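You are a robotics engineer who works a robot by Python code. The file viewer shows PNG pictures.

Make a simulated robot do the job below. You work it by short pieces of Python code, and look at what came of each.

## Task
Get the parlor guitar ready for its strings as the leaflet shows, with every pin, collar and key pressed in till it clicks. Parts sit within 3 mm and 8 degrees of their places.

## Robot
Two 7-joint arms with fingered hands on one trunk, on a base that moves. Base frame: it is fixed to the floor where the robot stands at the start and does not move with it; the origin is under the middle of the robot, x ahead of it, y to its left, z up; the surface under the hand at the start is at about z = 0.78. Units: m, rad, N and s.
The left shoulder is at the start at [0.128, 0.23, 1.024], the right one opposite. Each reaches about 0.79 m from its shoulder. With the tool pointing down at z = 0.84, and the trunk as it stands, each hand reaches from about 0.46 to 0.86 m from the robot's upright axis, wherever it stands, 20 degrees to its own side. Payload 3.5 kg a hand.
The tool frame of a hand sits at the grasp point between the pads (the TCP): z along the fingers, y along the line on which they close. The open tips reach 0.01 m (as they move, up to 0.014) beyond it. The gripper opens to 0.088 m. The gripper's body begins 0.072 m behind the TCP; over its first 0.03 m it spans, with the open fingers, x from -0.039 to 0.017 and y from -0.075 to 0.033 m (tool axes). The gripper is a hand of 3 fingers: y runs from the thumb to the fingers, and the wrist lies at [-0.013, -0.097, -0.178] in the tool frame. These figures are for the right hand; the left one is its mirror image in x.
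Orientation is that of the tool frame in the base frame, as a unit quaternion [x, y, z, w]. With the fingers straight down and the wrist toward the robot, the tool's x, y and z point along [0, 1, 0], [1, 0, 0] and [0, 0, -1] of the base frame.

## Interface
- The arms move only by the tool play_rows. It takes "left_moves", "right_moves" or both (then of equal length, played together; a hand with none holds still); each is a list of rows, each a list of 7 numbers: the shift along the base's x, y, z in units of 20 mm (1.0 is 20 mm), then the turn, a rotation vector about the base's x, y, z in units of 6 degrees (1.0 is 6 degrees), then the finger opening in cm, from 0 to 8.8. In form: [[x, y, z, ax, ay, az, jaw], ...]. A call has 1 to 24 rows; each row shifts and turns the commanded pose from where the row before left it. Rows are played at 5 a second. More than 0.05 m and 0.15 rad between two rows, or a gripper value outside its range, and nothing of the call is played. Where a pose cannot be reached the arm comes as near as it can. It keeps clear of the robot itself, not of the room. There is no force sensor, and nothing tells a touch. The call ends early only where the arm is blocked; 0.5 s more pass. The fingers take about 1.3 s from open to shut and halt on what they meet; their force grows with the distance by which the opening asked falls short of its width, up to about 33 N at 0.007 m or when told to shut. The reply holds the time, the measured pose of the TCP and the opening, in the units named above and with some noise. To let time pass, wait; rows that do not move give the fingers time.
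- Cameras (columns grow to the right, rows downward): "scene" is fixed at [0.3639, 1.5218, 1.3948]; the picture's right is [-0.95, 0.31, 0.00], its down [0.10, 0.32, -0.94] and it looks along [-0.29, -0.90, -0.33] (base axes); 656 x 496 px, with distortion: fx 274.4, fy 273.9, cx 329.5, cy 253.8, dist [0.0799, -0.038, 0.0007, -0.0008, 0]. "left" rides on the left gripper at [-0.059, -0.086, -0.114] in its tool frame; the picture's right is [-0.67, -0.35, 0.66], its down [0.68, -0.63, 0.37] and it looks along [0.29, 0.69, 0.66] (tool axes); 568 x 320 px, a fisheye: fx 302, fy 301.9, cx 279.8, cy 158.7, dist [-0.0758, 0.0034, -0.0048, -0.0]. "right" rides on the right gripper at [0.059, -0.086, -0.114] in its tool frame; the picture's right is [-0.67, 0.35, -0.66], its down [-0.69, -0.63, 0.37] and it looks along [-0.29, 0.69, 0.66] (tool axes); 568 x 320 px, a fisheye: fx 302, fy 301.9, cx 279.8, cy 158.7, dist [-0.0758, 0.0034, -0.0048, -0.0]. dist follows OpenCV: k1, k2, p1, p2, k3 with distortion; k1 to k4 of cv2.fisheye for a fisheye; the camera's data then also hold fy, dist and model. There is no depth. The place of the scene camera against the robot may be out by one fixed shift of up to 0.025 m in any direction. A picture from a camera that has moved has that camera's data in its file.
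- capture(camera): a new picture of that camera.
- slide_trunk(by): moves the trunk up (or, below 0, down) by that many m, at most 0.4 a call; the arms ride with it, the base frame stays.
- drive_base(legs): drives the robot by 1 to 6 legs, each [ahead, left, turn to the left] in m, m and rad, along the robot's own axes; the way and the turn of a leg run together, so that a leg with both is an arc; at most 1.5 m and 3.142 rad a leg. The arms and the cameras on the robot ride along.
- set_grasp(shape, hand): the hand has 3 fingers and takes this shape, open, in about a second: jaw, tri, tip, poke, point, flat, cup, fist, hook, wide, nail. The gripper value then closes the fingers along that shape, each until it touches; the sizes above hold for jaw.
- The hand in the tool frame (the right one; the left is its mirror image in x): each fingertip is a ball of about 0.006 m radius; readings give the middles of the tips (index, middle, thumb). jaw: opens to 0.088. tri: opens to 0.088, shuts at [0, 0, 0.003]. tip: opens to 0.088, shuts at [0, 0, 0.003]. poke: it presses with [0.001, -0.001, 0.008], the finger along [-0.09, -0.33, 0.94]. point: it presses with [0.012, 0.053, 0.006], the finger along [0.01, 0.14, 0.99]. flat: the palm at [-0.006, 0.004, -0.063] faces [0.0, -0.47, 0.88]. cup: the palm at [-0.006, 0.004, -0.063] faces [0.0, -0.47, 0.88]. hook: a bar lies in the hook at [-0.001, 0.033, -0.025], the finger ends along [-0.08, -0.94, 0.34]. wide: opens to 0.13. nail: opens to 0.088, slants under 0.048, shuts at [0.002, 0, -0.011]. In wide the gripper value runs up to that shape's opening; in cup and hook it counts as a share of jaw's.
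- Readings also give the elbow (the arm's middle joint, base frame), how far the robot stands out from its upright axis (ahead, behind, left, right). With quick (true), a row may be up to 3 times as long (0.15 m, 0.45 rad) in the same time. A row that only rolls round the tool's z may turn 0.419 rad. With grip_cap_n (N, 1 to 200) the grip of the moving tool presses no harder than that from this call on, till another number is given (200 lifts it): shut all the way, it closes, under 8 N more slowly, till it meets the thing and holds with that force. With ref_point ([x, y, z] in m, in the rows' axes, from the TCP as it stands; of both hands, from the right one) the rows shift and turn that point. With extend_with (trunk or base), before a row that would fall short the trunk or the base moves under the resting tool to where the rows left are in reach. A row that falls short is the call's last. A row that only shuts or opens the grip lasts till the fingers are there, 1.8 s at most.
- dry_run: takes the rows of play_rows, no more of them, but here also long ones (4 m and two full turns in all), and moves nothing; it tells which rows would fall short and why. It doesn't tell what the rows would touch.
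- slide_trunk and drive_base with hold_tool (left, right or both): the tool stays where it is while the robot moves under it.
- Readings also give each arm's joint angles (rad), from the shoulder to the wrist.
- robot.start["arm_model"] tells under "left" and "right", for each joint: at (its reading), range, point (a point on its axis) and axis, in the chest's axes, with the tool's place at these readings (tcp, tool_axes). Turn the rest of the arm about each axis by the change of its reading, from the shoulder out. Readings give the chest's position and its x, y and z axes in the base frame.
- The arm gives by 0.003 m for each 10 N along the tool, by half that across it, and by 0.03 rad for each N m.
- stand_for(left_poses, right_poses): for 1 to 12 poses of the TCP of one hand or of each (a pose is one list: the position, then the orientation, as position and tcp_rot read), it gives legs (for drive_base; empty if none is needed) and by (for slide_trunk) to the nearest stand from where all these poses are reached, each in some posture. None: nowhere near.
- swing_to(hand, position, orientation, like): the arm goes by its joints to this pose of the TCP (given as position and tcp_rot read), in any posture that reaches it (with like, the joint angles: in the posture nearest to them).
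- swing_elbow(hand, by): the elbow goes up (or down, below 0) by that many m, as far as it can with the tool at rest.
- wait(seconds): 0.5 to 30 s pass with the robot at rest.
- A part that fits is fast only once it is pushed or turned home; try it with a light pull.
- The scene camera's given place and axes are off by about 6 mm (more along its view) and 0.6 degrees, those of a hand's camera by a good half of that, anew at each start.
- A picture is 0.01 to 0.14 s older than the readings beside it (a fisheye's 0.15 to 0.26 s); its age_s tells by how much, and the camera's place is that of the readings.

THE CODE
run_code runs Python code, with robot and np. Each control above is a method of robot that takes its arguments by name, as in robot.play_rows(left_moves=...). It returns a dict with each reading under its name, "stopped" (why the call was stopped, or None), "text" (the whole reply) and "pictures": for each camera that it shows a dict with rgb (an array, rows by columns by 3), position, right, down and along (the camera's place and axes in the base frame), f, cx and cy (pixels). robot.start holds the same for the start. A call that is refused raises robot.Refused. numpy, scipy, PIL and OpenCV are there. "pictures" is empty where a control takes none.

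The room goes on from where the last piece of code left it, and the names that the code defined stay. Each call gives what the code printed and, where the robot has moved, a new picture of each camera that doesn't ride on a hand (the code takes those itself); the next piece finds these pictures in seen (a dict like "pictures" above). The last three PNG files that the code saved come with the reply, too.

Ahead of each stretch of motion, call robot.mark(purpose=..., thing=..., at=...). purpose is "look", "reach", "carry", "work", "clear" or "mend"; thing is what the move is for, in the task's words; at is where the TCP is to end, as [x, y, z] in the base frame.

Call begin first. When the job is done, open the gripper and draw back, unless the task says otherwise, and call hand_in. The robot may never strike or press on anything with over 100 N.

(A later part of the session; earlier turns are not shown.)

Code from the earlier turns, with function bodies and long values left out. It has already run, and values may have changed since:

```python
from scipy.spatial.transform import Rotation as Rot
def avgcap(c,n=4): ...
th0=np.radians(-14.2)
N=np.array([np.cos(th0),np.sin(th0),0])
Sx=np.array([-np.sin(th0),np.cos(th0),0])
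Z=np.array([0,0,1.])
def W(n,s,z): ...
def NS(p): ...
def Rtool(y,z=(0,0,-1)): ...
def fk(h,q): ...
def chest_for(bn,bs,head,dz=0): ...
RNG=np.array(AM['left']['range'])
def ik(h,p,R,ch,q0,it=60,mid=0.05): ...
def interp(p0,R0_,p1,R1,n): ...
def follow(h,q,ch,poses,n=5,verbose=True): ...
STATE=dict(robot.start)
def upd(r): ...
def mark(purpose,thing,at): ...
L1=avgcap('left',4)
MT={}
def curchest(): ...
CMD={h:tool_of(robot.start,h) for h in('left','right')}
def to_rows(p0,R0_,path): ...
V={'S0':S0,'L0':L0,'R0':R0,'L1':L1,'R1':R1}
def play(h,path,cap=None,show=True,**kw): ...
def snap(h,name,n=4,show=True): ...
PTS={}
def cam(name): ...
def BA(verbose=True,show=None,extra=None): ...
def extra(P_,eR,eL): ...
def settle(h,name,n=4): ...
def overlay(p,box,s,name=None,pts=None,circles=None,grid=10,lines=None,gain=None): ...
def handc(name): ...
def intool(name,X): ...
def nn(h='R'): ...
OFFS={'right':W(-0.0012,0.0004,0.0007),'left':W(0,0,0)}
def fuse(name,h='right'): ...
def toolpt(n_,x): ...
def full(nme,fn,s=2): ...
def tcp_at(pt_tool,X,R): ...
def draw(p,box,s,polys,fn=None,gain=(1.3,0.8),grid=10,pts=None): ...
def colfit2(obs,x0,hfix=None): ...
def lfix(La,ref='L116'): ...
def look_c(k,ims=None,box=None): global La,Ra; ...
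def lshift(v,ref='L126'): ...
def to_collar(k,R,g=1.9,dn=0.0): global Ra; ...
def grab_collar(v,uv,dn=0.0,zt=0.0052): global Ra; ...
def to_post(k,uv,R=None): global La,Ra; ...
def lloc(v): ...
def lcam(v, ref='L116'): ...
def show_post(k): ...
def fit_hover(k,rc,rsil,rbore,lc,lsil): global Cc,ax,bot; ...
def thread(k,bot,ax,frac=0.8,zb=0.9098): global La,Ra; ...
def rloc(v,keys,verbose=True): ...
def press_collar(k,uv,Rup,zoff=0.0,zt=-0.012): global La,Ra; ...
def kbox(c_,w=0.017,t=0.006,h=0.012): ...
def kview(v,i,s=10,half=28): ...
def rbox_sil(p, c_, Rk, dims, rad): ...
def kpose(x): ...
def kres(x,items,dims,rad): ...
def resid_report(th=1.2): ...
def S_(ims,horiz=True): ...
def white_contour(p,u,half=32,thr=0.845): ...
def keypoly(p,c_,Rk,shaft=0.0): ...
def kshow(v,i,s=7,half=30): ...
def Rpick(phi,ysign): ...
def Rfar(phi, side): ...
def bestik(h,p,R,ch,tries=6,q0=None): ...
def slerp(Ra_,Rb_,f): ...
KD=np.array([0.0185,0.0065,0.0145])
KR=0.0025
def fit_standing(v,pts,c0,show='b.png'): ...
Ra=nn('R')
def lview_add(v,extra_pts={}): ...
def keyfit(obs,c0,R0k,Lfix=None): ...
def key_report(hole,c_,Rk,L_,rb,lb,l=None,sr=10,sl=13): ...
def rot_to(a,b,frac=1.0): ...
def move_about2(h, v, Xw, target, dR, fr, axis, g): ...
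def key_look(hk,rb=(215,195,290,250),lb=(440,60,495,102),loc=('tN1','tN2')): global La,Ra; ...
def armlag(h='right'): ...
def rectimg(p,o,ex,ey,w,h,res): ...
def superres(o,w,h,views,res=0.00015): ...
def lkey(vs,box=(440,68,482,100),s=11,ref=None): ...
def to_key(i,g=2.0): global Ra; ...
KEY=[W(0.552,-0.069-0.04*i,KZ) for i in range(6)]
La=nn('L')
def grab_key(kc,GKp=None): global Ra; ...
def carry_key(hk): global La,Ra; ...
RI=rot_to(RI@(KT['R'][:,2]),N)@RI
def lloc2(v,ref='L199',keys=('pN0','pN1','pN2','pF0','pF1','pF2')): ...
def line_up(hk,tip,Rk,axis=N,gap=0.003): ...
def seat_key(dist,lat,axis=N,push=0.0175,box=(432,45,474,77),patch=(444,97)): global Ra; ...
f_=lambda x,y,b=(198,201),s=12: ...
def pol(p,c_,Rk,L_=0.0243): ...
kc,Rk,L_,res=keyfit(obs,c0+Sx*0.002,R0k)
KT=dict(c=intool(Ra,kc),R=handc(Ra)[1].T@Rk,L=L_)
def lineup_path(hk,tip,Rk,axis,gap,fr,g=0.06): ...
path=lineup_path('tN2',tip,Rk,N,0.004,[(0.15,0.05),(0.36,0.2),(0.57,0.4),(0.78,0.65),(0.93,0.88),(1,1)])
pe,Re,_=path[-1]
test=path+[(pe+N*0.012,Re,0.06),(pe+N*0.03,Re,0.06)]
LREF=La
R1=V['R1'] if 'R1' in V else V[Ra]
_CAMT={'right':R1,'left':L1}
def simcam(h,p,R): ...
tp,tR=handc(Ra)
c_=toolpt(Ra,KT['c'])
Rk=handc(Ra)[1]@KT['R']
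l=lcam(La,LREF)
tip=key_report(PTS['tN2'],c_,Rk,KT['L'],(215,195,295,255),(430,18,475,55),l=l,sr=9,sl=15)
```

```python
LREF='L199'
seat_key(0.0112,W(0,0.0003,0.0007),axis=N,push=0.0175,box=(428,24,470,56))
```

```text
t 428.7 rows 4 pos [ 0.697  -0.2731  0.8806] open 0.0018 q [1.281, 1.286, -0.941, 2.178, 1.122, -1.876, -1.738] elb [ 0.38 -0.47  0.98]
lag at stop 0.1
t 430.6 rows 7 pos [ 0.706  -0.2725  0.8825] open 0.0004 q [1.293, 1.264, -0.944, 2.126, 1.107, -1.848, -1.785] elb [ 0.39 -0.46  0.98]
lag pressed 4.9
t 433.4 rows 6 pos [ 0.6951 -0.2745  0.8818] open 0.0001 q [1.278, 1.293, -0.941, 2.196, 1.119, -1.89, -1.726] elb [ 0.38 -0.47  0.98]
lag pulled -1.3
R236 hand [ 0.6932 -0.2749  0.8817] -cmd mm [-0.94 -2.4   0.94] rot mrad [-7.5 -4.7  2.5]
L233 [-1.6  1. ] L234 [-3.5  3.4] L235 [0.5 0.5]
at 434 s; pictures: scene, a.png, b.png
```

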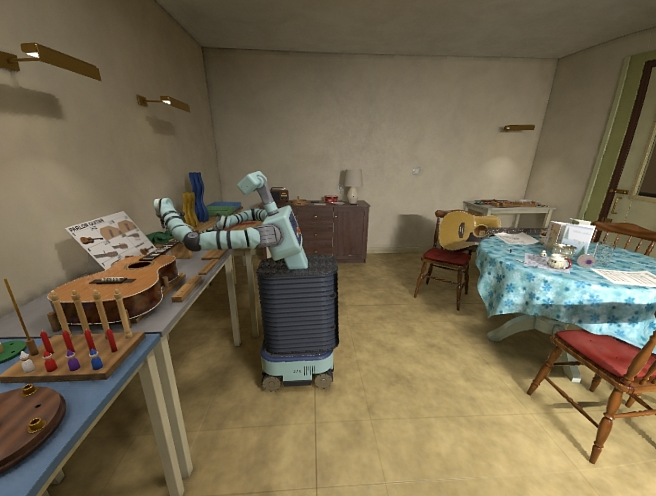

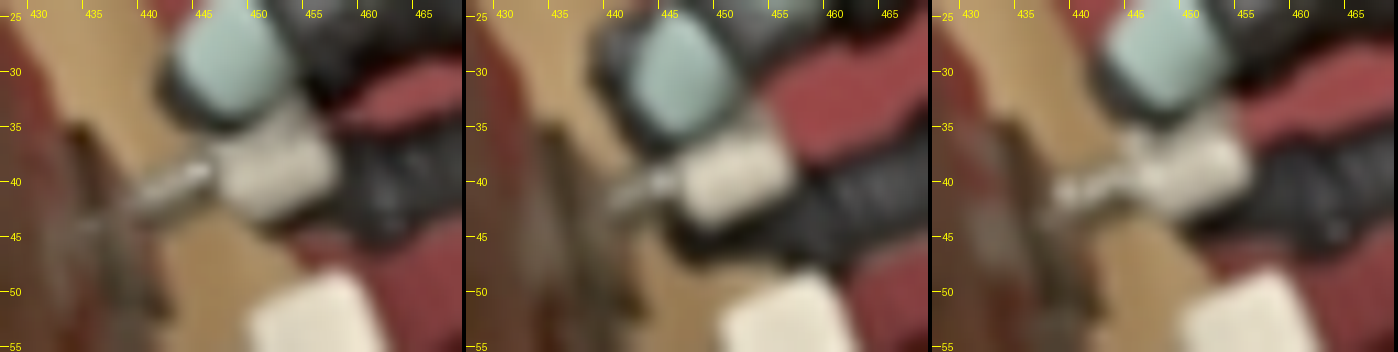

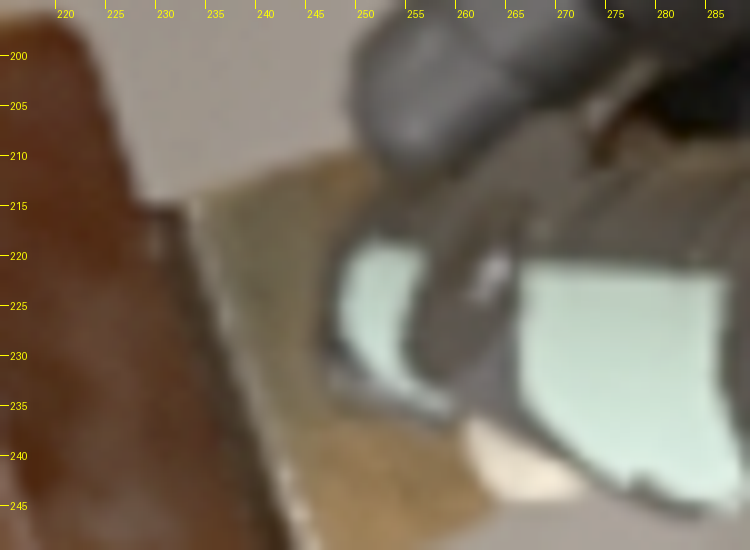

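```python
RkN=np.c_[Sx,np.cross(N,Sx),N]
def seated(hk,axis=N): return PTS[hk]-axis*0.0167,np.c_[Sx,np.cross(axis,Sx),axis]
ims=[]
for v in ['L233','L235']:
    lloc2(v)
BA(verbose=False,show=False,extra=extra)
for v in ['L233','L235']:
    l=cam(v); pl=[]
    for hk in('tN0','tN1','tN2'):
        c_,Rk_=seated(hk); pl+=keypoly(l,c_,Rk_)
    ims.append(draw(l,(428,22,478,100),11,pl,grid=5))
S_(ims).save('a.png')
print({k:np.round(NS(PTS[k]),4) for k in('tN0','tN1','tN2')})
r=cam(Ra); pl=[]
for hk in('tN1','tN2'):
    c_,Rk_=seated(hk); pl+=keypoly(r,c_,Rk_)
draw(r,(215,190,315,320),7,pl,'b.png')
```

```text
{'tN0': array([ 0.7148, -0.1842,  0.878 ]), 'tN1': array([ 0.7146, -0.2254,  0.8782]), 'tN2': array([ 0.7143, -0.2664,  0.8784])}
at 434 s; pictures: a.png, b.png
```

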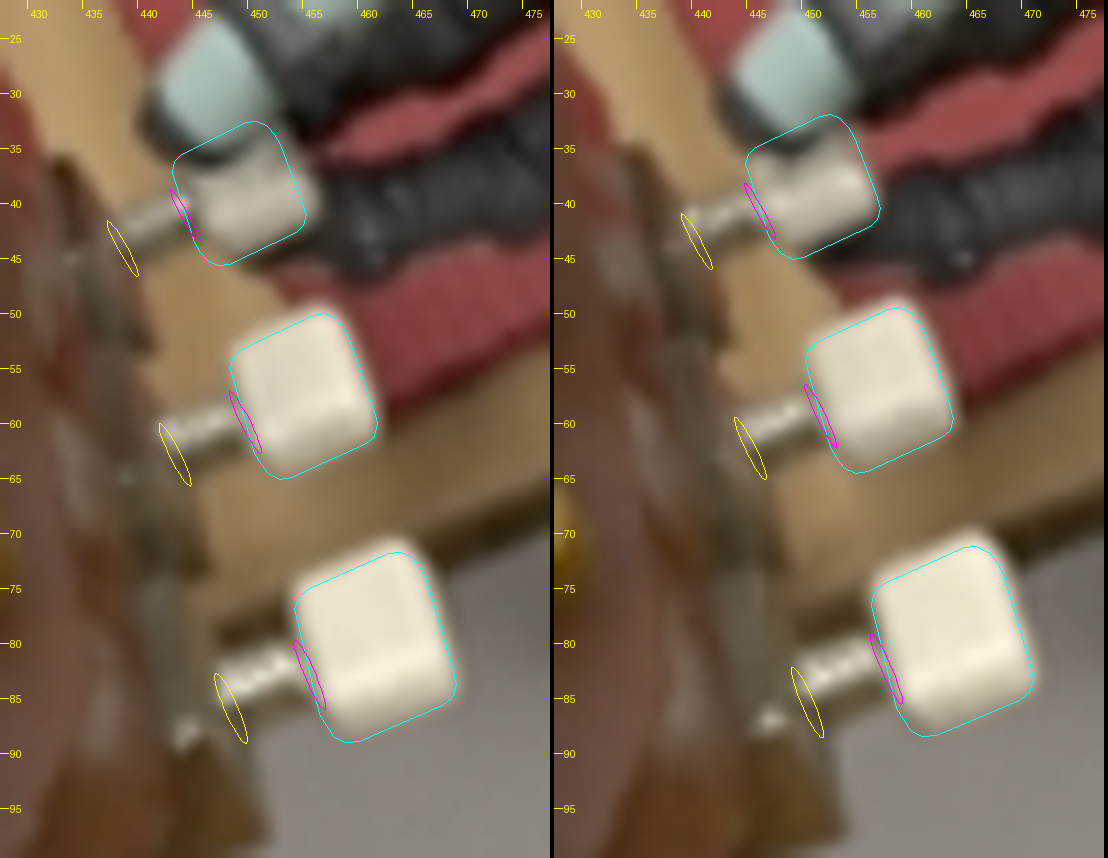

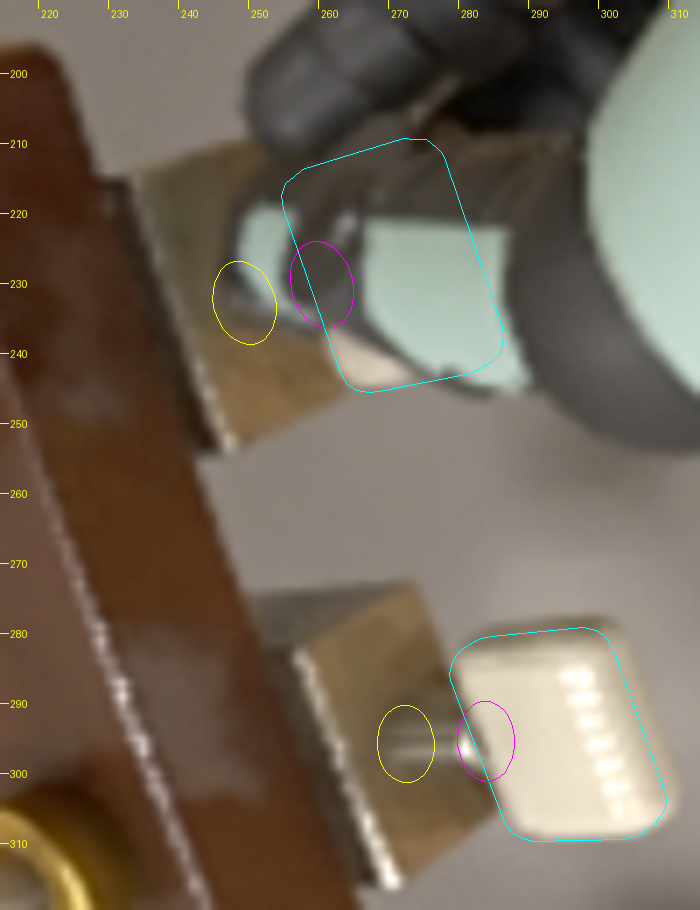

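```python
cS,RS=seated('tN2')
p0,R0_=CMD['right']
tg=tcp_at(np.array([-0.0016,-0.0015,0.0012]),cS,RI)-OFFS['right']
mark('mend','key',tg)
play('right',[(p0,R0_,2.2)],cap=200,show=False)
play('right',[(p,R,2.2 if i<3 else 1.6) for i,(p,R) in enumerate(interp(p0,R0_,tg,RI,5))])
Ra=nn('R'); settle('right',Ra); La=nn('L'); snap('left',La,show=False); fuse(Ra); lloc2(La); BA(verbose=False,show=False,extra=extra)
print(STATE['right_opening'],STATE['right_fingertips'],np.round(intool(Ra,cS)*1000,1))
l=cam(La); r=cam(Ra); pl=[];pr=[]
for hk in('tN1','tN2'):
    c_,Rk_=seated(hk); pl+=keypoly(l,c_,Rk_); pr+=keypoly(r,c_,Rk_)
draw(l,(428,15,478,75),13,pl,'a.png',grid=5)
draw(r,(215,175,325,290),8,pr,'b.png')
```

```text
t 437.0 rows 5 pos [ 0.6963 -0.269   0.8775] open 0.0152 q [1.138, 1.365, -0.759, 2.173, 1.122, -1.44, -1.539] elb [ 0.35 -0.49  0.98]
R237 hand [ 0.6958 -0.2682  0.8768] -cmd mm [-2.36  0.1   0.53] rot mrad [-2.9 -4.4  6.3]
0.0144 [[0.0053, 0.0117, 0.0028], [-0.0086, 0.0125, 0.0029], [0.0015, -0.0103, 0.0004]] [-1.7 -1.3  1.6]
at 437 s; pictures: scene, a.png, b.png
```

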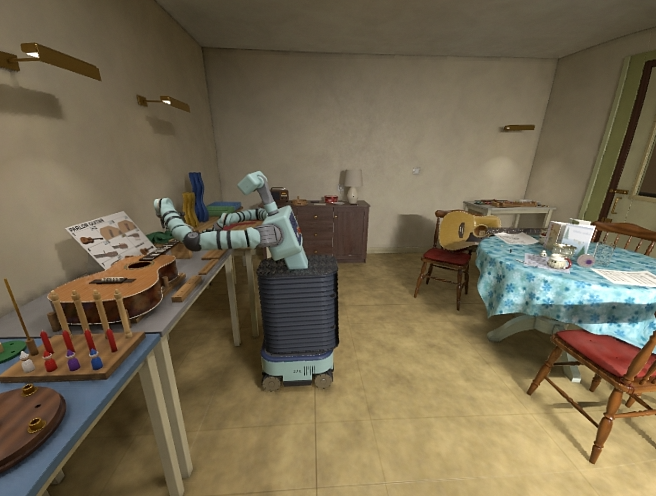

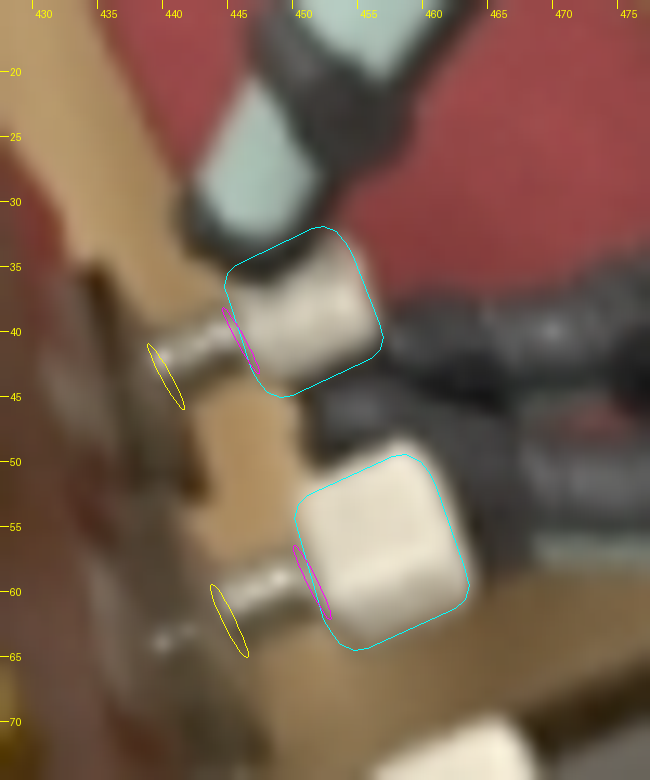

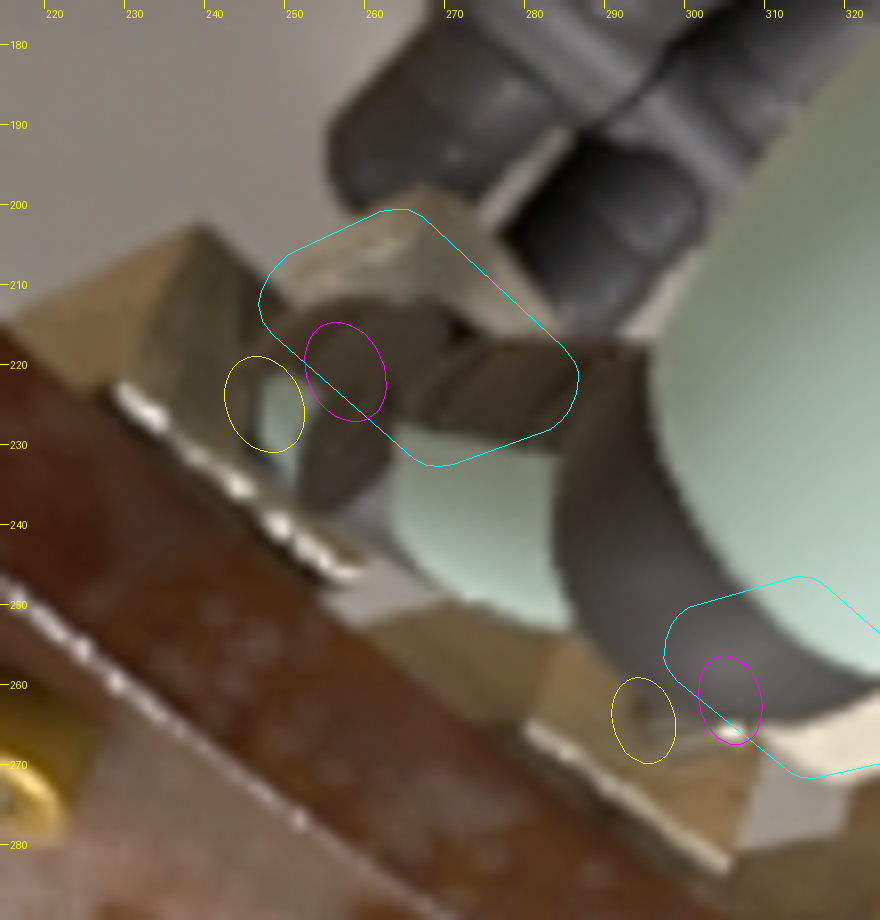

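```python
pz,R0_=CMD['right']; axis=N; push=0.0165
base=armlag()@NS(axis); print(base)
mark('work','key',pz)
play('right',[(pz,R0_,0.0)],cap=33,show=False)
print(STATE['right_opening'],STATE['right_fingertips'])
L0_=nn('L'); snap('left',L0_,show=False)
play('right',[(pz+axis*d,R0_,0.0) for d in (0.2*push,0.42*push,0.65*push,0.85*push,push,push)],cap=33)
upd(robot.wait(seconds=0.5)); print('lag pressed',round(armlag()@NS(axis)-base,1))
L1_=nn('L'); snap('left',L1_,show=False)
play('right',[(pz+axis*d,R0_,0.0) for d in (0.6*push,0.27*push,0.0015)],show=False)
play('right',[(pz+axis*d,R0_,0.0) for d in (0.0015,0.0015,0.0015,-0.0005,-0.003,-0.0055)],cap=1.5)
upd(robot.wait(seconds=0.5)); print('lag pulled',round(armlag()@NS(axis)-base,1))
L2_=nn('L'); snap('left',L2_,show=False); Ra=nn('R'); snap('right',Ra)
lkey([L0_,L1_,L2_],box=(428,24,470,56)).save('a.png')
overlay(cam(Ra),(215,195,290,250),10,'b.png',grid=5,gain=(1.5,0.7))
```

```text
7.973571786480571
0.0033 [[0.0046, 0.0068, 0.0031], [-0.0103, 0.0037, 0.0033], [0.0011, -0.0084, 0.0017]]
t 440.2 rows 6 pos [ 0.7013 -0.2678  0.8762] open 0.0035 q [1.147, 1.34, -0.768, 2.131, 1.119, -1.428, -1.571] elb [ 0.36 -0.49  0.97]
lag pressed 6.9
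t 443.9 rows 6 pos [ 0.6911 -0.269   0.8759] open 0.0051 q [1.129, 1.381, -0.757, 2.201, 1.121, -1.445, -1.524] elb [ 0.35 -0.49  0.97]
lag pulled 1.0
R242 hand [ 0.6899 -0.2698  0.8769] -cmd mm [-2.7  -1.48  0.59] rot mrad [-2.1 -4.5  5.8]
L239 [0.6 0.2] L240 [-3.3  2.8] L241 [-1.1  0.7]
at 444 s; pictures: scene, a.png, b.png
```

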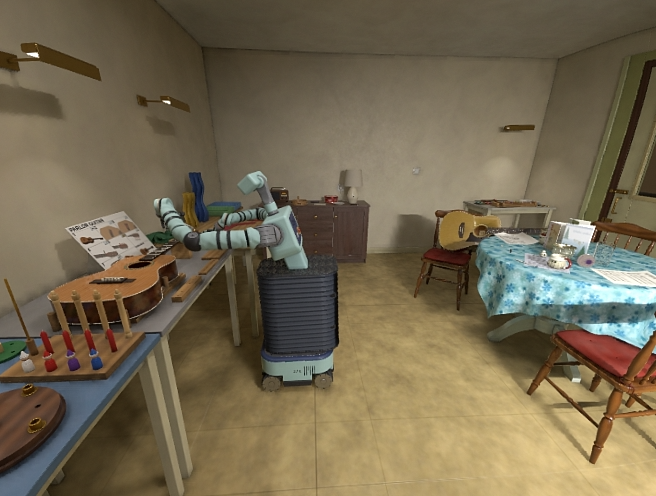

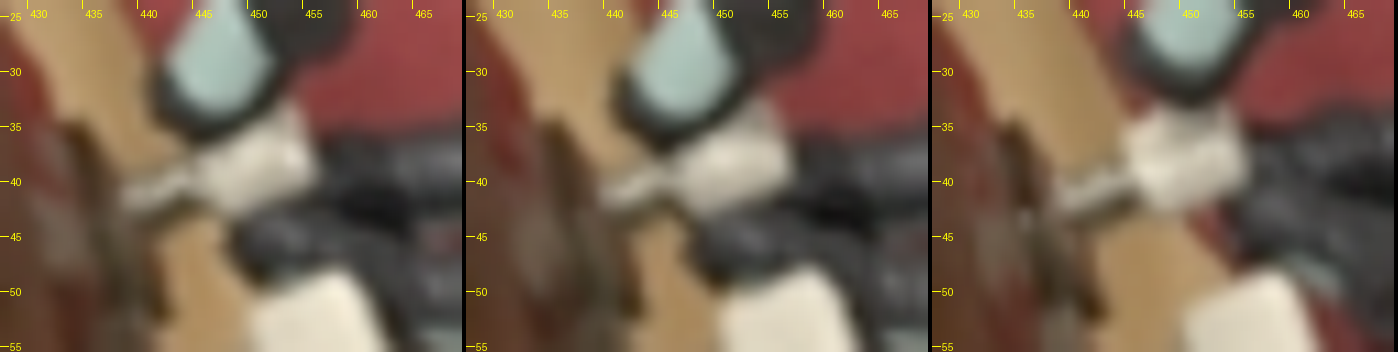

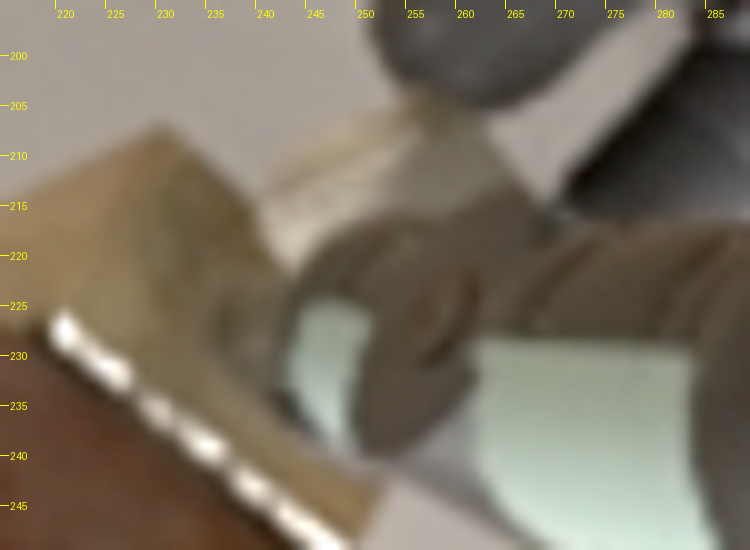

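```python
last=None
for k,v in V.items():
    t=v.get('tips')
    if t is not None and k[0]=='R':
        t=np.round(np.array(t)*1000).astype(int).tolist()
        if last is None or np.abs(np.array(t)-np.array(last)).max()>4: print(k,t)
        last=t
print(STATE.keys())
```

```text
R2 [[5, 29, 4], [-9, 18, 3], [0, -19, 4]]
R3 [[5, 17, 3], [-9, 18, 3], [0, -19, 4]]
R4 [[5, 11, 2], [-8, 13, 3], [0, -13, 3]]
R6 [[5, 6, 2], [-9, 5, 4], [0, -8, 3]]
R7 [[5, 12, 3], [-8, 12, 3], [0, -11, 2]]
R8 [[5, 3, 5], [-9, 3, 4], [0, -9, 2]]
R14 [[6, 12, 4], [-9, 12, 3], [0, -13, 2]]
R15 [[4, 17, 3], [-9, 17, 3], [-1, -18, 2]]
R16 [[5, 6, 3], [-10, 6, 3], [0, -7, 2]]
R21 [[5, 12, 2], [-9, 13, 3], [0, -14, 2]]
R26 [[5, 18, 3], [-10, 15, 2], [-1, -18, 1]]
R28 [[4, 3, 3], [-10, 8, 4], [0, -5, 3]]
R33 [[5, 13, 4], [-9, 13, 3], [1, -14, 2]]
R35 [[4, 16, 3], [-9, 18, 3], [0, -17, 2]]
R37 [[4, 2, 4], [-9, 6, 3], [1, -7, 2]]
R40 [[4, 1, 1], [-8, 1, 1], [3, -6, 2]]
R50 [[5, 13, 3], [-9, 14, 2], [0, -14, 2]]
R53 [[5, 18, 3], [-9, 18, 3], [0, -18, 2]]
R55 [[4, 1, 3], [-9, 6, 4], [0, -7, 2]]
R61 [[5, 14, 3], [-9, 13, 3], [0, -13, 2]]
R64 [[5, 17, 3], [-9, 17, 3], [0, -17, 2]]
R66 [[4, 4, 3], [-8, 5, 4], [1, -7, 2]]
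R74 [[5, 14, 3], [-10, 14, 3], [0, -14, 4]]
R77 [[5, 17, 4], [-11, 17, 4], [-2, -17, 3]]
R79 [[5, 6, 3], [-9, 8, 3], [1, -7, 3]]
R86 [[5, 13, 3], [-9, 13, 3], [0, -14, 2]]
R89 [[5, 16, 4], [-9, 18, 3], [0, -17, 2]]
R95 [[6, 6, 3], [-9, 6, 3], [0, -7, 1]]
R103 [[5, 15, 4], [-10, 15, 4], [0, -15, 1]]
R107 [[5, 2, 3], [-10, 7, 3], [0, -11, 3]]
R108 [[6, 1, 3], [-9, 3, 3], [-1, -6, 2]]
R109 [[0, 49, 2], [-7, -3, -37], [0, -50, 3]]
R110 [[2, 17, -11], [-7, -3, -40], [1, -18, -11]]
R112 [[3, 11, -11], [-7, -3, -46], [2, -12, -12]]
R125 [[3, 10, -10], [-8, -2, -40], [3, -10, -10]]
R135 [[2, 10, -11], [-7, -3, -45], [1, -13, -12]]
R139 [[2, 14, -11], [-7, -3, -40], [2, -16, -10]]
R140 [[2, 9, -10], [-7, -3, -48], [1, -13, -12]]
R145 [[3, 9, -12], [-7, -3, -45], [1, -8, -12]]
R147 [[2, 11, -12], [-9, -3, -45], [2, -13, -12]]
R150 [[2, 16, -10], [-9, -4, -40], [2, -16, -12]]
R151 [[3, 9, -12], [-8, -3, -46], [2, -12, -13]]
R156 [[3, 8, -12], [-7, -3, -45], [2, -7, -12]]
R158 [[2, 9, -10], [-7, -3, -43], [2, -12, -14]]
R161 [[2, 15, -9], [-8, -4, -40], [2, -15, -11]]
R162 [[3, 10, -10], [-7, -2, -47], [2, -12, -12]]
R169 [[3, 10, -11], [-7, -3, -43], [3, -12, -11]]
R172 [[2, 16, -9], [-6, -3, -40], [0, -15, -12]]
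R173 [[3, 10, -10], [-6, -3, -48], [3, -12, -12]]
R179 [[3, 9, -13], [-8, -3, -47], [2, -7, -14]]
R181 [[3, 11, -9], [-7, -3, -40], [2, -13, -11]]
R182 [[3, 10, -10], [-7, -2, -46], [2, -12, -12]]
R184 [[2, 16, -12], [-7, -3, -40], [2, -16, -12]]
R185 [[3, 10, -10], [-6, -2, -48], [2, -12, -12]]
R192 [[2, 9, -11], [-6, -3, -45], [2, -13, -12]]
R195 [[6, 49, 2], [-9, 49, 3], [0, -51, 1]]
R196 [[5, 16, 3], [-10, 16, 3], [0, -16, 3]]
R197 [[6, 7, 4], [-10, 8, 2], [0, -10, 3]]
R217 [[5, 16, 5], [-9, 16, 3], [0, -16, 1]]
R219 [[5, 6, 3], [-9, 8, 3], [0, -9, 2]]
R227 [[5, 16, 3], [-9, 16, 4], [0, -17, 3]]
R228 [[5, 8, 3], [-10, 6, 4], [0, -9, 4]]
R237 [[5, 12, 3], [-9, 12, 3], [2, -10, 0]]
R242 [[5, 9, 4], [-10, 6, 3], [2, -11, 2]]
dict_keys(['stopped', 'text', 'time_s', 'left_position', 'left_tcp_rot', 'left_opening', 'left_shape', 'left_fingertips', 'left_joint angles', 'left_elbow', 'right_position', 'right_tcp_rot', 'right_opening', 'right_shape', 'right_fingertips', 'right_joint angles', 'right_elbow', 'trunk travel left (down, up)', 'robot x, y, heading', 'stands out', 'chest position', 'chest axes', 'pictures', 'arm_model', "right joints allow a turn about the tool's z of", "left joints allow a turn about the tool's z of"])
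at 444 s; pictures: none, as the robot has not moved
```

```python
print(STATE['stands out'],STATE['trunk travel left (down, up)'],STATE['robot x, y, heading'],NS(STATE['chest position']),np.round(RNG,2).tolist())
FH=[W(0.795,s_,0.878) for s_ in(-0.1842,-0.2253,-0.2664)]
def pose7(p,R): return list(map(float,p))+list(map(float,Rot.from_matrix(R).as_quat()))
def Rpick2(phi):
    f=np.radians(phi); return Rtool(Sx,-N*np.sin(f)-Z*np.cos(f))
def after(legs):
    x,y,h=STATE['robot x, y, heading']
    for a,l_,w in legs:
        M=np.eye(2) if abs(w)<1e-6 else np.array([[np.sin(w)/w,-(1-np.cos(w))/w],[(1-np.cos(w))/w,np.sin(w)/w]])
        d=np.array([[np.cos(h),-np.sin(h)],[np.sin(h),np.cos(h)]])@M@np.array([a,l_]); x+=d[0];y+=d[1];h+=w
    return np.round(NS(np.array([x,y,0]))[:2],3),round(np.degrees(h-th0),1)
for phi in (45,55,65,80,90):
  for nm,Rp in (('near',Rpick(phi,-1)),('far',Rpick2(phi))):
    ps=[pose7(KEY[i],Rp) for i in(3,5)]+[pose7(FH[j]+N*d,Rfar(phi,1)) for j,d in((0,0.04),(2,0.04),(0,0.0))]
    o=robot.stand_for(right_poses=ps)
    o2={k:v for k,v in o.items() if k in('legs','by')}
    print(phi,nm,o2, after(o['legs']) if o.get('legs') is not None else o['text'][:100])
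```

```text
[0.732, 0.249, 0.377, 0.563] [-0.099, 0.355] [0.0683, -0.0118, -0.251] [0.1431 0.0052 1.0078] [[-1.15, 2.97], [-0.4, 2.57], [-2.57, 2.57], [0.03, 2.51], [-2.86, 2.86], [-2.86, 2.86], [-3.0, 3.0]]
45 near {'legs': [[0.15, -0.6, 0.0], [0.0, 0.0, 1.047]], 'by': 0.0} (array([ 0.217, -0.595]), np.float64(59.8))
45 far {'legs': [[0.3, 0.0, 0.0]], 'by': 0.0} (array([0.369, 0.004]), np.float64(-0.2))
55 near {'legs': [[0.225, -0.075, 0.0], [0.0, 0.0, 0.262]], 'by': 0.1} (array([ 0.294, -0.07 ]), np.float64(14.8))
55 far {'legs': [[0.3, 0.0, 0.0]], 'by': 0.0} (array([0.369, 0.004]), np.float64(-0.2))
65 near {'legs': [[0.15, -0.225, 0.0], [0.0, 0.0, 1.047]], 'by': 0.1} (array([ 0.218, -0.22 ]), np.float64(59.8))
65 far {'legs': [[0.3, 0.0, 0.0]], 'by': 0.0} (array([0.369, 0.004]), np.float64(-0.2))
80 near {'legs': [[0.15, -0.15, 0.0], [0.0, 0.0, 0.524]], 'by': 0.1} (array([ 0.219, -0.145]), np.float64(29.8))
80 far {'legs': [[0.225, 0.0, 0.0]], 'by': 0.0} (array([0.294, 0.005]), np.float64(-0.2))
90 near {'legs': [[0.15, -0.075, 0.0]], 'by': 0.0} (array([ 0.219, -0.07 ]), np.float64(-0.2))
90 far {'legs': [[0.225, 0.0, 0.0]], 'by': 0.0} (array([0.294, 0.005]), np.float64(-0.2))
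at 444 s; pictures: scene
```

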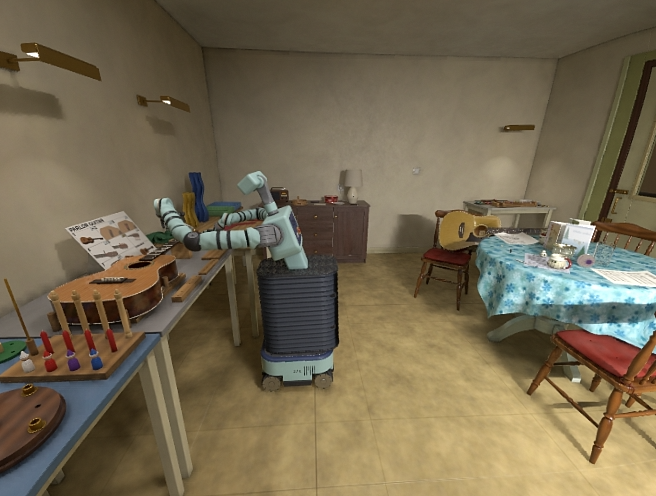

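```python
import time
print({k:robot.start[k] for k in robot.start if k in('stands out',)})
def chestgap(q,h='right'):
    p,R,pts,_=fk(h,q); seg=[pts[3]+(pts[5]-pts[3])*t for t in np.linspace(0,1,5)]+[pts[5]+(p-pts[5])*t for t in(0.4,0.8)]
    lo=np.array([-0.1,-0.14,-0.3]); hi=np.array([0.10,0.14,0.1])
    return min(np.linalg.norm(np.maximum(0,np.maximum(lo-x,x-hi))) for x in seg)
def evalstand(bn,bs,hd,dz,phi,pick='near',q0=None):
    ch=chest_for(bn,bs,th0+np.radians(hd),dz); Rp=Rpick(phi,-1) if pick=='near' else Rpick2(phi); Rf=Rfar(phi,1)
    q=np.array([1.0,1.0,-0.8,1.3,1.0,-0.5,-1.0]) if q0 is None else q0
    q,e,m,el=bestik('right',FH[0]+N*0.04,Rf,ch,tries=3,q0=np.array(STATE['right_joint angles']))
    if e>1e-3: return None
    ms=[m]; gs=[]; 
    seq=[(FH[2]+N*0.01,Rf),(W(0.8,-0.27,0.97),Rf),(W(0.62,-0.26,0.95),slerp(Rf,Rp,0.6)),(KEY[5]+Z*0.04,Rp),(KEY[5],Rp),(KEY[3],Rp)]
    p,R=FH[0]+N*0.04,Rf
    for p1,R1_ in seq:
        for pp,RR in interp(p,R,p1,R1_,3):
            q,e,m,el=ik('right',pp,RR,ch,q,it=16,mid=0.04)
            if e>3e-3: return None
        ms.append(m); gs.append(chestgap(q)); p,R=p1,R1_
    return min(ms),min(gs),np.round(ms,2),np.round(q,2),np.round(NS(el),2)
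t0=time.time(); res=[]
for phi in (65,80):
 for hd in (0,30,60):
  for bn in (0.15,0.2):
   for bs in (-0.1,-0.25,-0.4,-0.55):
    for dz in (0,0.1):
        o=evalstand(bn,bs,hd,dz,phi)
        if o: res.append((round(o[0],2),round(o[1],2),phi,hd,bn,bs,dz,o[2],o[3],o[4]))
print(time.time()-t0)
for x in sorted(res,key=lambda x:-min(x[0],x[1]*4))[:16]: print(*x)
```

```text
{'stands out': [0.535, 0.241, 0.408, 0.566]}
7.89727258682251
0.14 0.17 65 60 0.2 -0.55 0 [0.91 0.64 0.54 0.14 0.41 0.35 0.24] [ 2.31  0.11 -2.32  1.39 -1.87  2.4   0.24] [ 0.49 -0.26  1.09]
0.12 0.21 65 60 0.15 -0.55 0.1 [0.94 0.89 0.72 0.12 0.34 0.29 0.22] [ 2.    0.13 -2.34  1.19 -2.07  2.34  0.27] [ 0.47 -0.25  1.1 ]
0.11 0.16 65 30 0.15 -0.4 0.1 [0.73 1.07 1.17 0.11 0.36 0.29 0.15] [ 2.16 -0.26 -2.27  1.3  -2.1   2.27  0.34] [ 0.47 -0.25  1.11]
0.11 0.12 80 30 0.15 -0.4 0 [0.83 0.92 0.91 0.11 0.33 0.25 0.11] [ 2.46 -0.29 -2.29  1.43 -2.03  2.4   0.33] [ 0.43 -0.24  1.07]
0.08 0.04 65 0 0.2 -0.25 0 [0.47 0.95 1.02 0.09 0.29 0.21 0.08] [ 2.66 -0.32 -1.87  1.76 -2.12  2.25  0.42] [ 0.48 -0.23  1.11]
0.08 0.18 65 60 0.2 -0.55 0.1 [0.94 0.81 0.63 0.08 0.38 0.32 0.23] [ 2.02  0.01 -2.34  1.15 -1.99  2.38  0.29] [ 0.49 -0.25  1.09]
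0.05 0.2 80 60 0.15 -0.55 0.1 [1.01 0.79 0.61 0.07 0.17 0.14 0.05] [ 1.93 -0.03 -2.52  1.02 -2.18  2.54  0.2 ] [ 0.44 -0.25  1.06]
at 444 s; pictures: none, as the robot has not moved
```

```python
def evalstand2(bn,bs,hd,dz,phi,verbose=False):
    ch=chest_for(bn,bs,th0+np.radians(hd),dz); Rp=Rpick2(phi); Rf=Rfar(phi,1)
    q=np.array([1.14,1.36,-0.76,2.17,1.12,-1.44,-1.54])
    ms=[]; gs=[]; qs=[]
    p,R,_,_=fk('right',q); p=ch[0]+ch[1]@p; R=ch[1]@R
    seq=[(KEY[3]+Z*0.05,Rp),(KEY[3],Rp),(KEY[5],Rp),(W(0.68,-0.3,0.97),slerp(Rp,Rf,0.5)),(FH[2]+N*0.045,Rf),(FH[0]+N*0.045,Rf),(FH[0],Rf)]
    for j,(p1,R1_) in enumerate(seq):
        for pp,RR in interp(p,R,p1,R1_,6 if j==0 else 3):
            q,e,m,el=ik('right',pp,RR,ch,q,it=16,mid=0.04)
        if e>2e-3: return None
        ms.append(m); gs.append(chestgap(q)); p,R=p1,R1_; qs.append((np.round(q,2),np.round(NS(el),2)))
    return min(ms),min(gs),np.round(ms,2),qs
t0=time.time(); res=[]
for phi in (35,45):
 for hd in (0,20,45,70,90):
  for bn in (0.16,0.21):
   for bs in (0,-0.15,-0.3,-0.45,-0.6):
    for dz in (0,):
        o=evalstand2(bn,bs,hd,dz,phi)
        if o: res.append((round(o[0],2),round(o[1],2),phi,hd,bn,bs,dz,o[2],*o[3][1],*o[3][5]))
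print(time.time()-t0,len(res))
for x in sorted(res,key=lambda x:-min(x[0],x[1]*4))[:24]: print(*x)
```

```text
8.94704294204712 3
0.14 0.29 35 70 0.21 -0.6 0 [0.17 0.26 0.14 0.28 0.54 0.6  0.83] [ 1.63  1.62 -1.55  2.13 -1.37  0.4  -2.75] [ 0.77 -0.53  1.06] [ 1.48  1.44 -1.43  0.74 -0.93  1.89 -2.4 ] [ 0.77 -0.49  1.02]
0.04 0.3 45 70 0.21 -0.6 0 [0.1  0.09 0.04 0.62 0.94 0.97 1.09] [ 0.76  1.41 -0.52  2.03 -1.46  0.75 -2.91] [ 0.77 -0.56  0.95] [ 0.9   1.42 -0.43  1.01 -1.33  1.72 -1.95] [ 0.78 -0.54  0.97]
0.0 0.24 45 45 0.21 -0.45 0 [0.35 0.38 0.19 0.   0.04 0.22 0.26] [ 1.1   1.18 -0.85  2.13  2.05 -0.86  0.63] [ 0.76 -0.56  0.93] [ 1.17  1.01 -0.34  1.08  2.64 -2.03  2.5 ] [ 0.76 -0.52  0.92]
at 444 s; pictures: none, as the robot has not moved
```

```python
p,R,pts,axs=fk('right',np.zeros(7))
for i in range(7): print(i,np.round(pts[i],3),np.round(axs[i],3),RNG[i])
print(np.round(p,3),np.round(R,2))
q=np.array(STATE['right_joint angles']); p,R,pts,axs=fk('right',q)
print(np.round((pts-p)@R,3)); print(np.round(axs@R,2))
for phi in (35,45,65):
    print(phi,robot.stand_for(right_poses=[pose7(FH[0]+N*0.04,Rfar(phi,1))])['text'][:200])
```

```text
0 [ 0.036 -0.172  0.   ] [-0.001 -0.955  0.296] [-1.1519  2.9671]
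1 [ 0.036 -0.24   0.   ] [-1.     0.    -0.004] [-0.4014  2.5656]
2 [ 0.036 -0.24  -0.09 ] [ 0.004 -0.001 -1.   ] [-2.5656  2.5656]
3 [ 0.066 -0.24  -0.301] [-0.    -1.     0.001] [0.0349 2.5133]
4 [ 0.037 -0.24  -0.392] [ 0.004 -0.001 -1.   ] [-2.8623  2.8623]
5 [ 0.038 -0.24  -0.586] [ 0.002 -0.866 -0.499] [-2.8623  2.8623]
6 [ 0.038 -0.24  -0.641] [ 0.004 -0.001 -1.   ] [-3.002  3.002]
[ 0.009 -0.228 -0.787] [[ 0.   0.8 -0.6]
 [ 1.  -0.  -0. ]
 [-0.  -0.6 -0.8]]
[[-0.1   -0.09  -0.515]
 [-0.035 -0.095 -0.495]
 [ 0.046 -0.09  -0.456]
 [ 0.224 -0.079 -0.34 ]
 [ 0.158 -0.085 -0.271]
 [-0.013 -0.097 -0.178]
 [-0.013 -0.064 -0.134]]
[[ 0.96 -0.28  0.08]
 [ 0.26  0.71 -0.65]
 [ 0.9   0.06  0.43]
 [ 0.07 -1.   -0.01]
 [-0.88 -0.06  0.48]
 [-0.04 -0.39  0.92]
 [-0.    0.6   0.8 ]]
35 legs: [[0.3, 0.0, 0.0], [0.0, 0.0, 0.262]]
by: 0.0
45 legs: [[0.3, 0.0, 0.0]]
by: 0.0
65 legs: [[0.3, 0.0, 0.0]]
by: 0.0
at 444 s; pictures: scene
```

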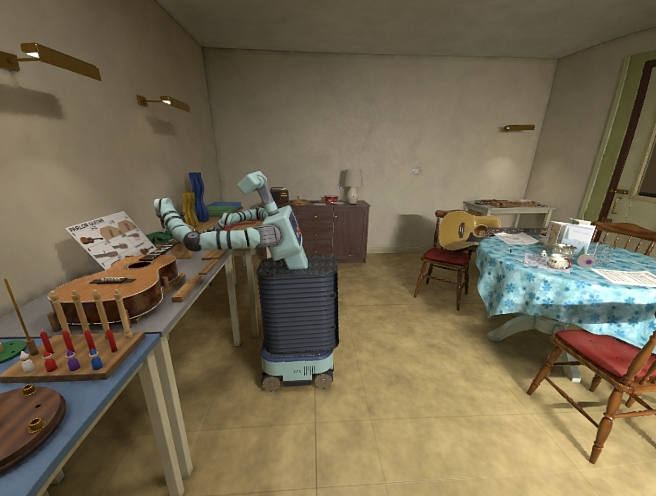

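```python
sc=avgcap('scene',6); V['S242']=sc
x,y,h=STATE['robot x, y, heading']; Rb_=Rot.from_euler('z',h).as_matrix(); b0=np.array([x,y,0])
def sq(a,b,z): return np.array([b0+Rb_@np.array([i*a,j*b,z]) for i,j in((1,1),(1,-1),(-1,-1),(-1,1),(1,1))])
edge=np.array([W(0.51,s_,0.78) for s_ in np.linspace(-1.2,0.9,22)])
edge0=np.array([W(0.51,s_,0.0) for s_ in np.linspace(-1.2,0.9,22)])
draw(sc,(140,160,360,420),4,[sq(.24,.24,0.74),sq(.24,.24,0.28),sq(.24,.24,0.0),(edge,(255,0,255)),(edge0,(255,0,255))],'a.png',gain=(1.5,0.6),grid=20)
```

```text
at 444 s; pictures: a.png
```

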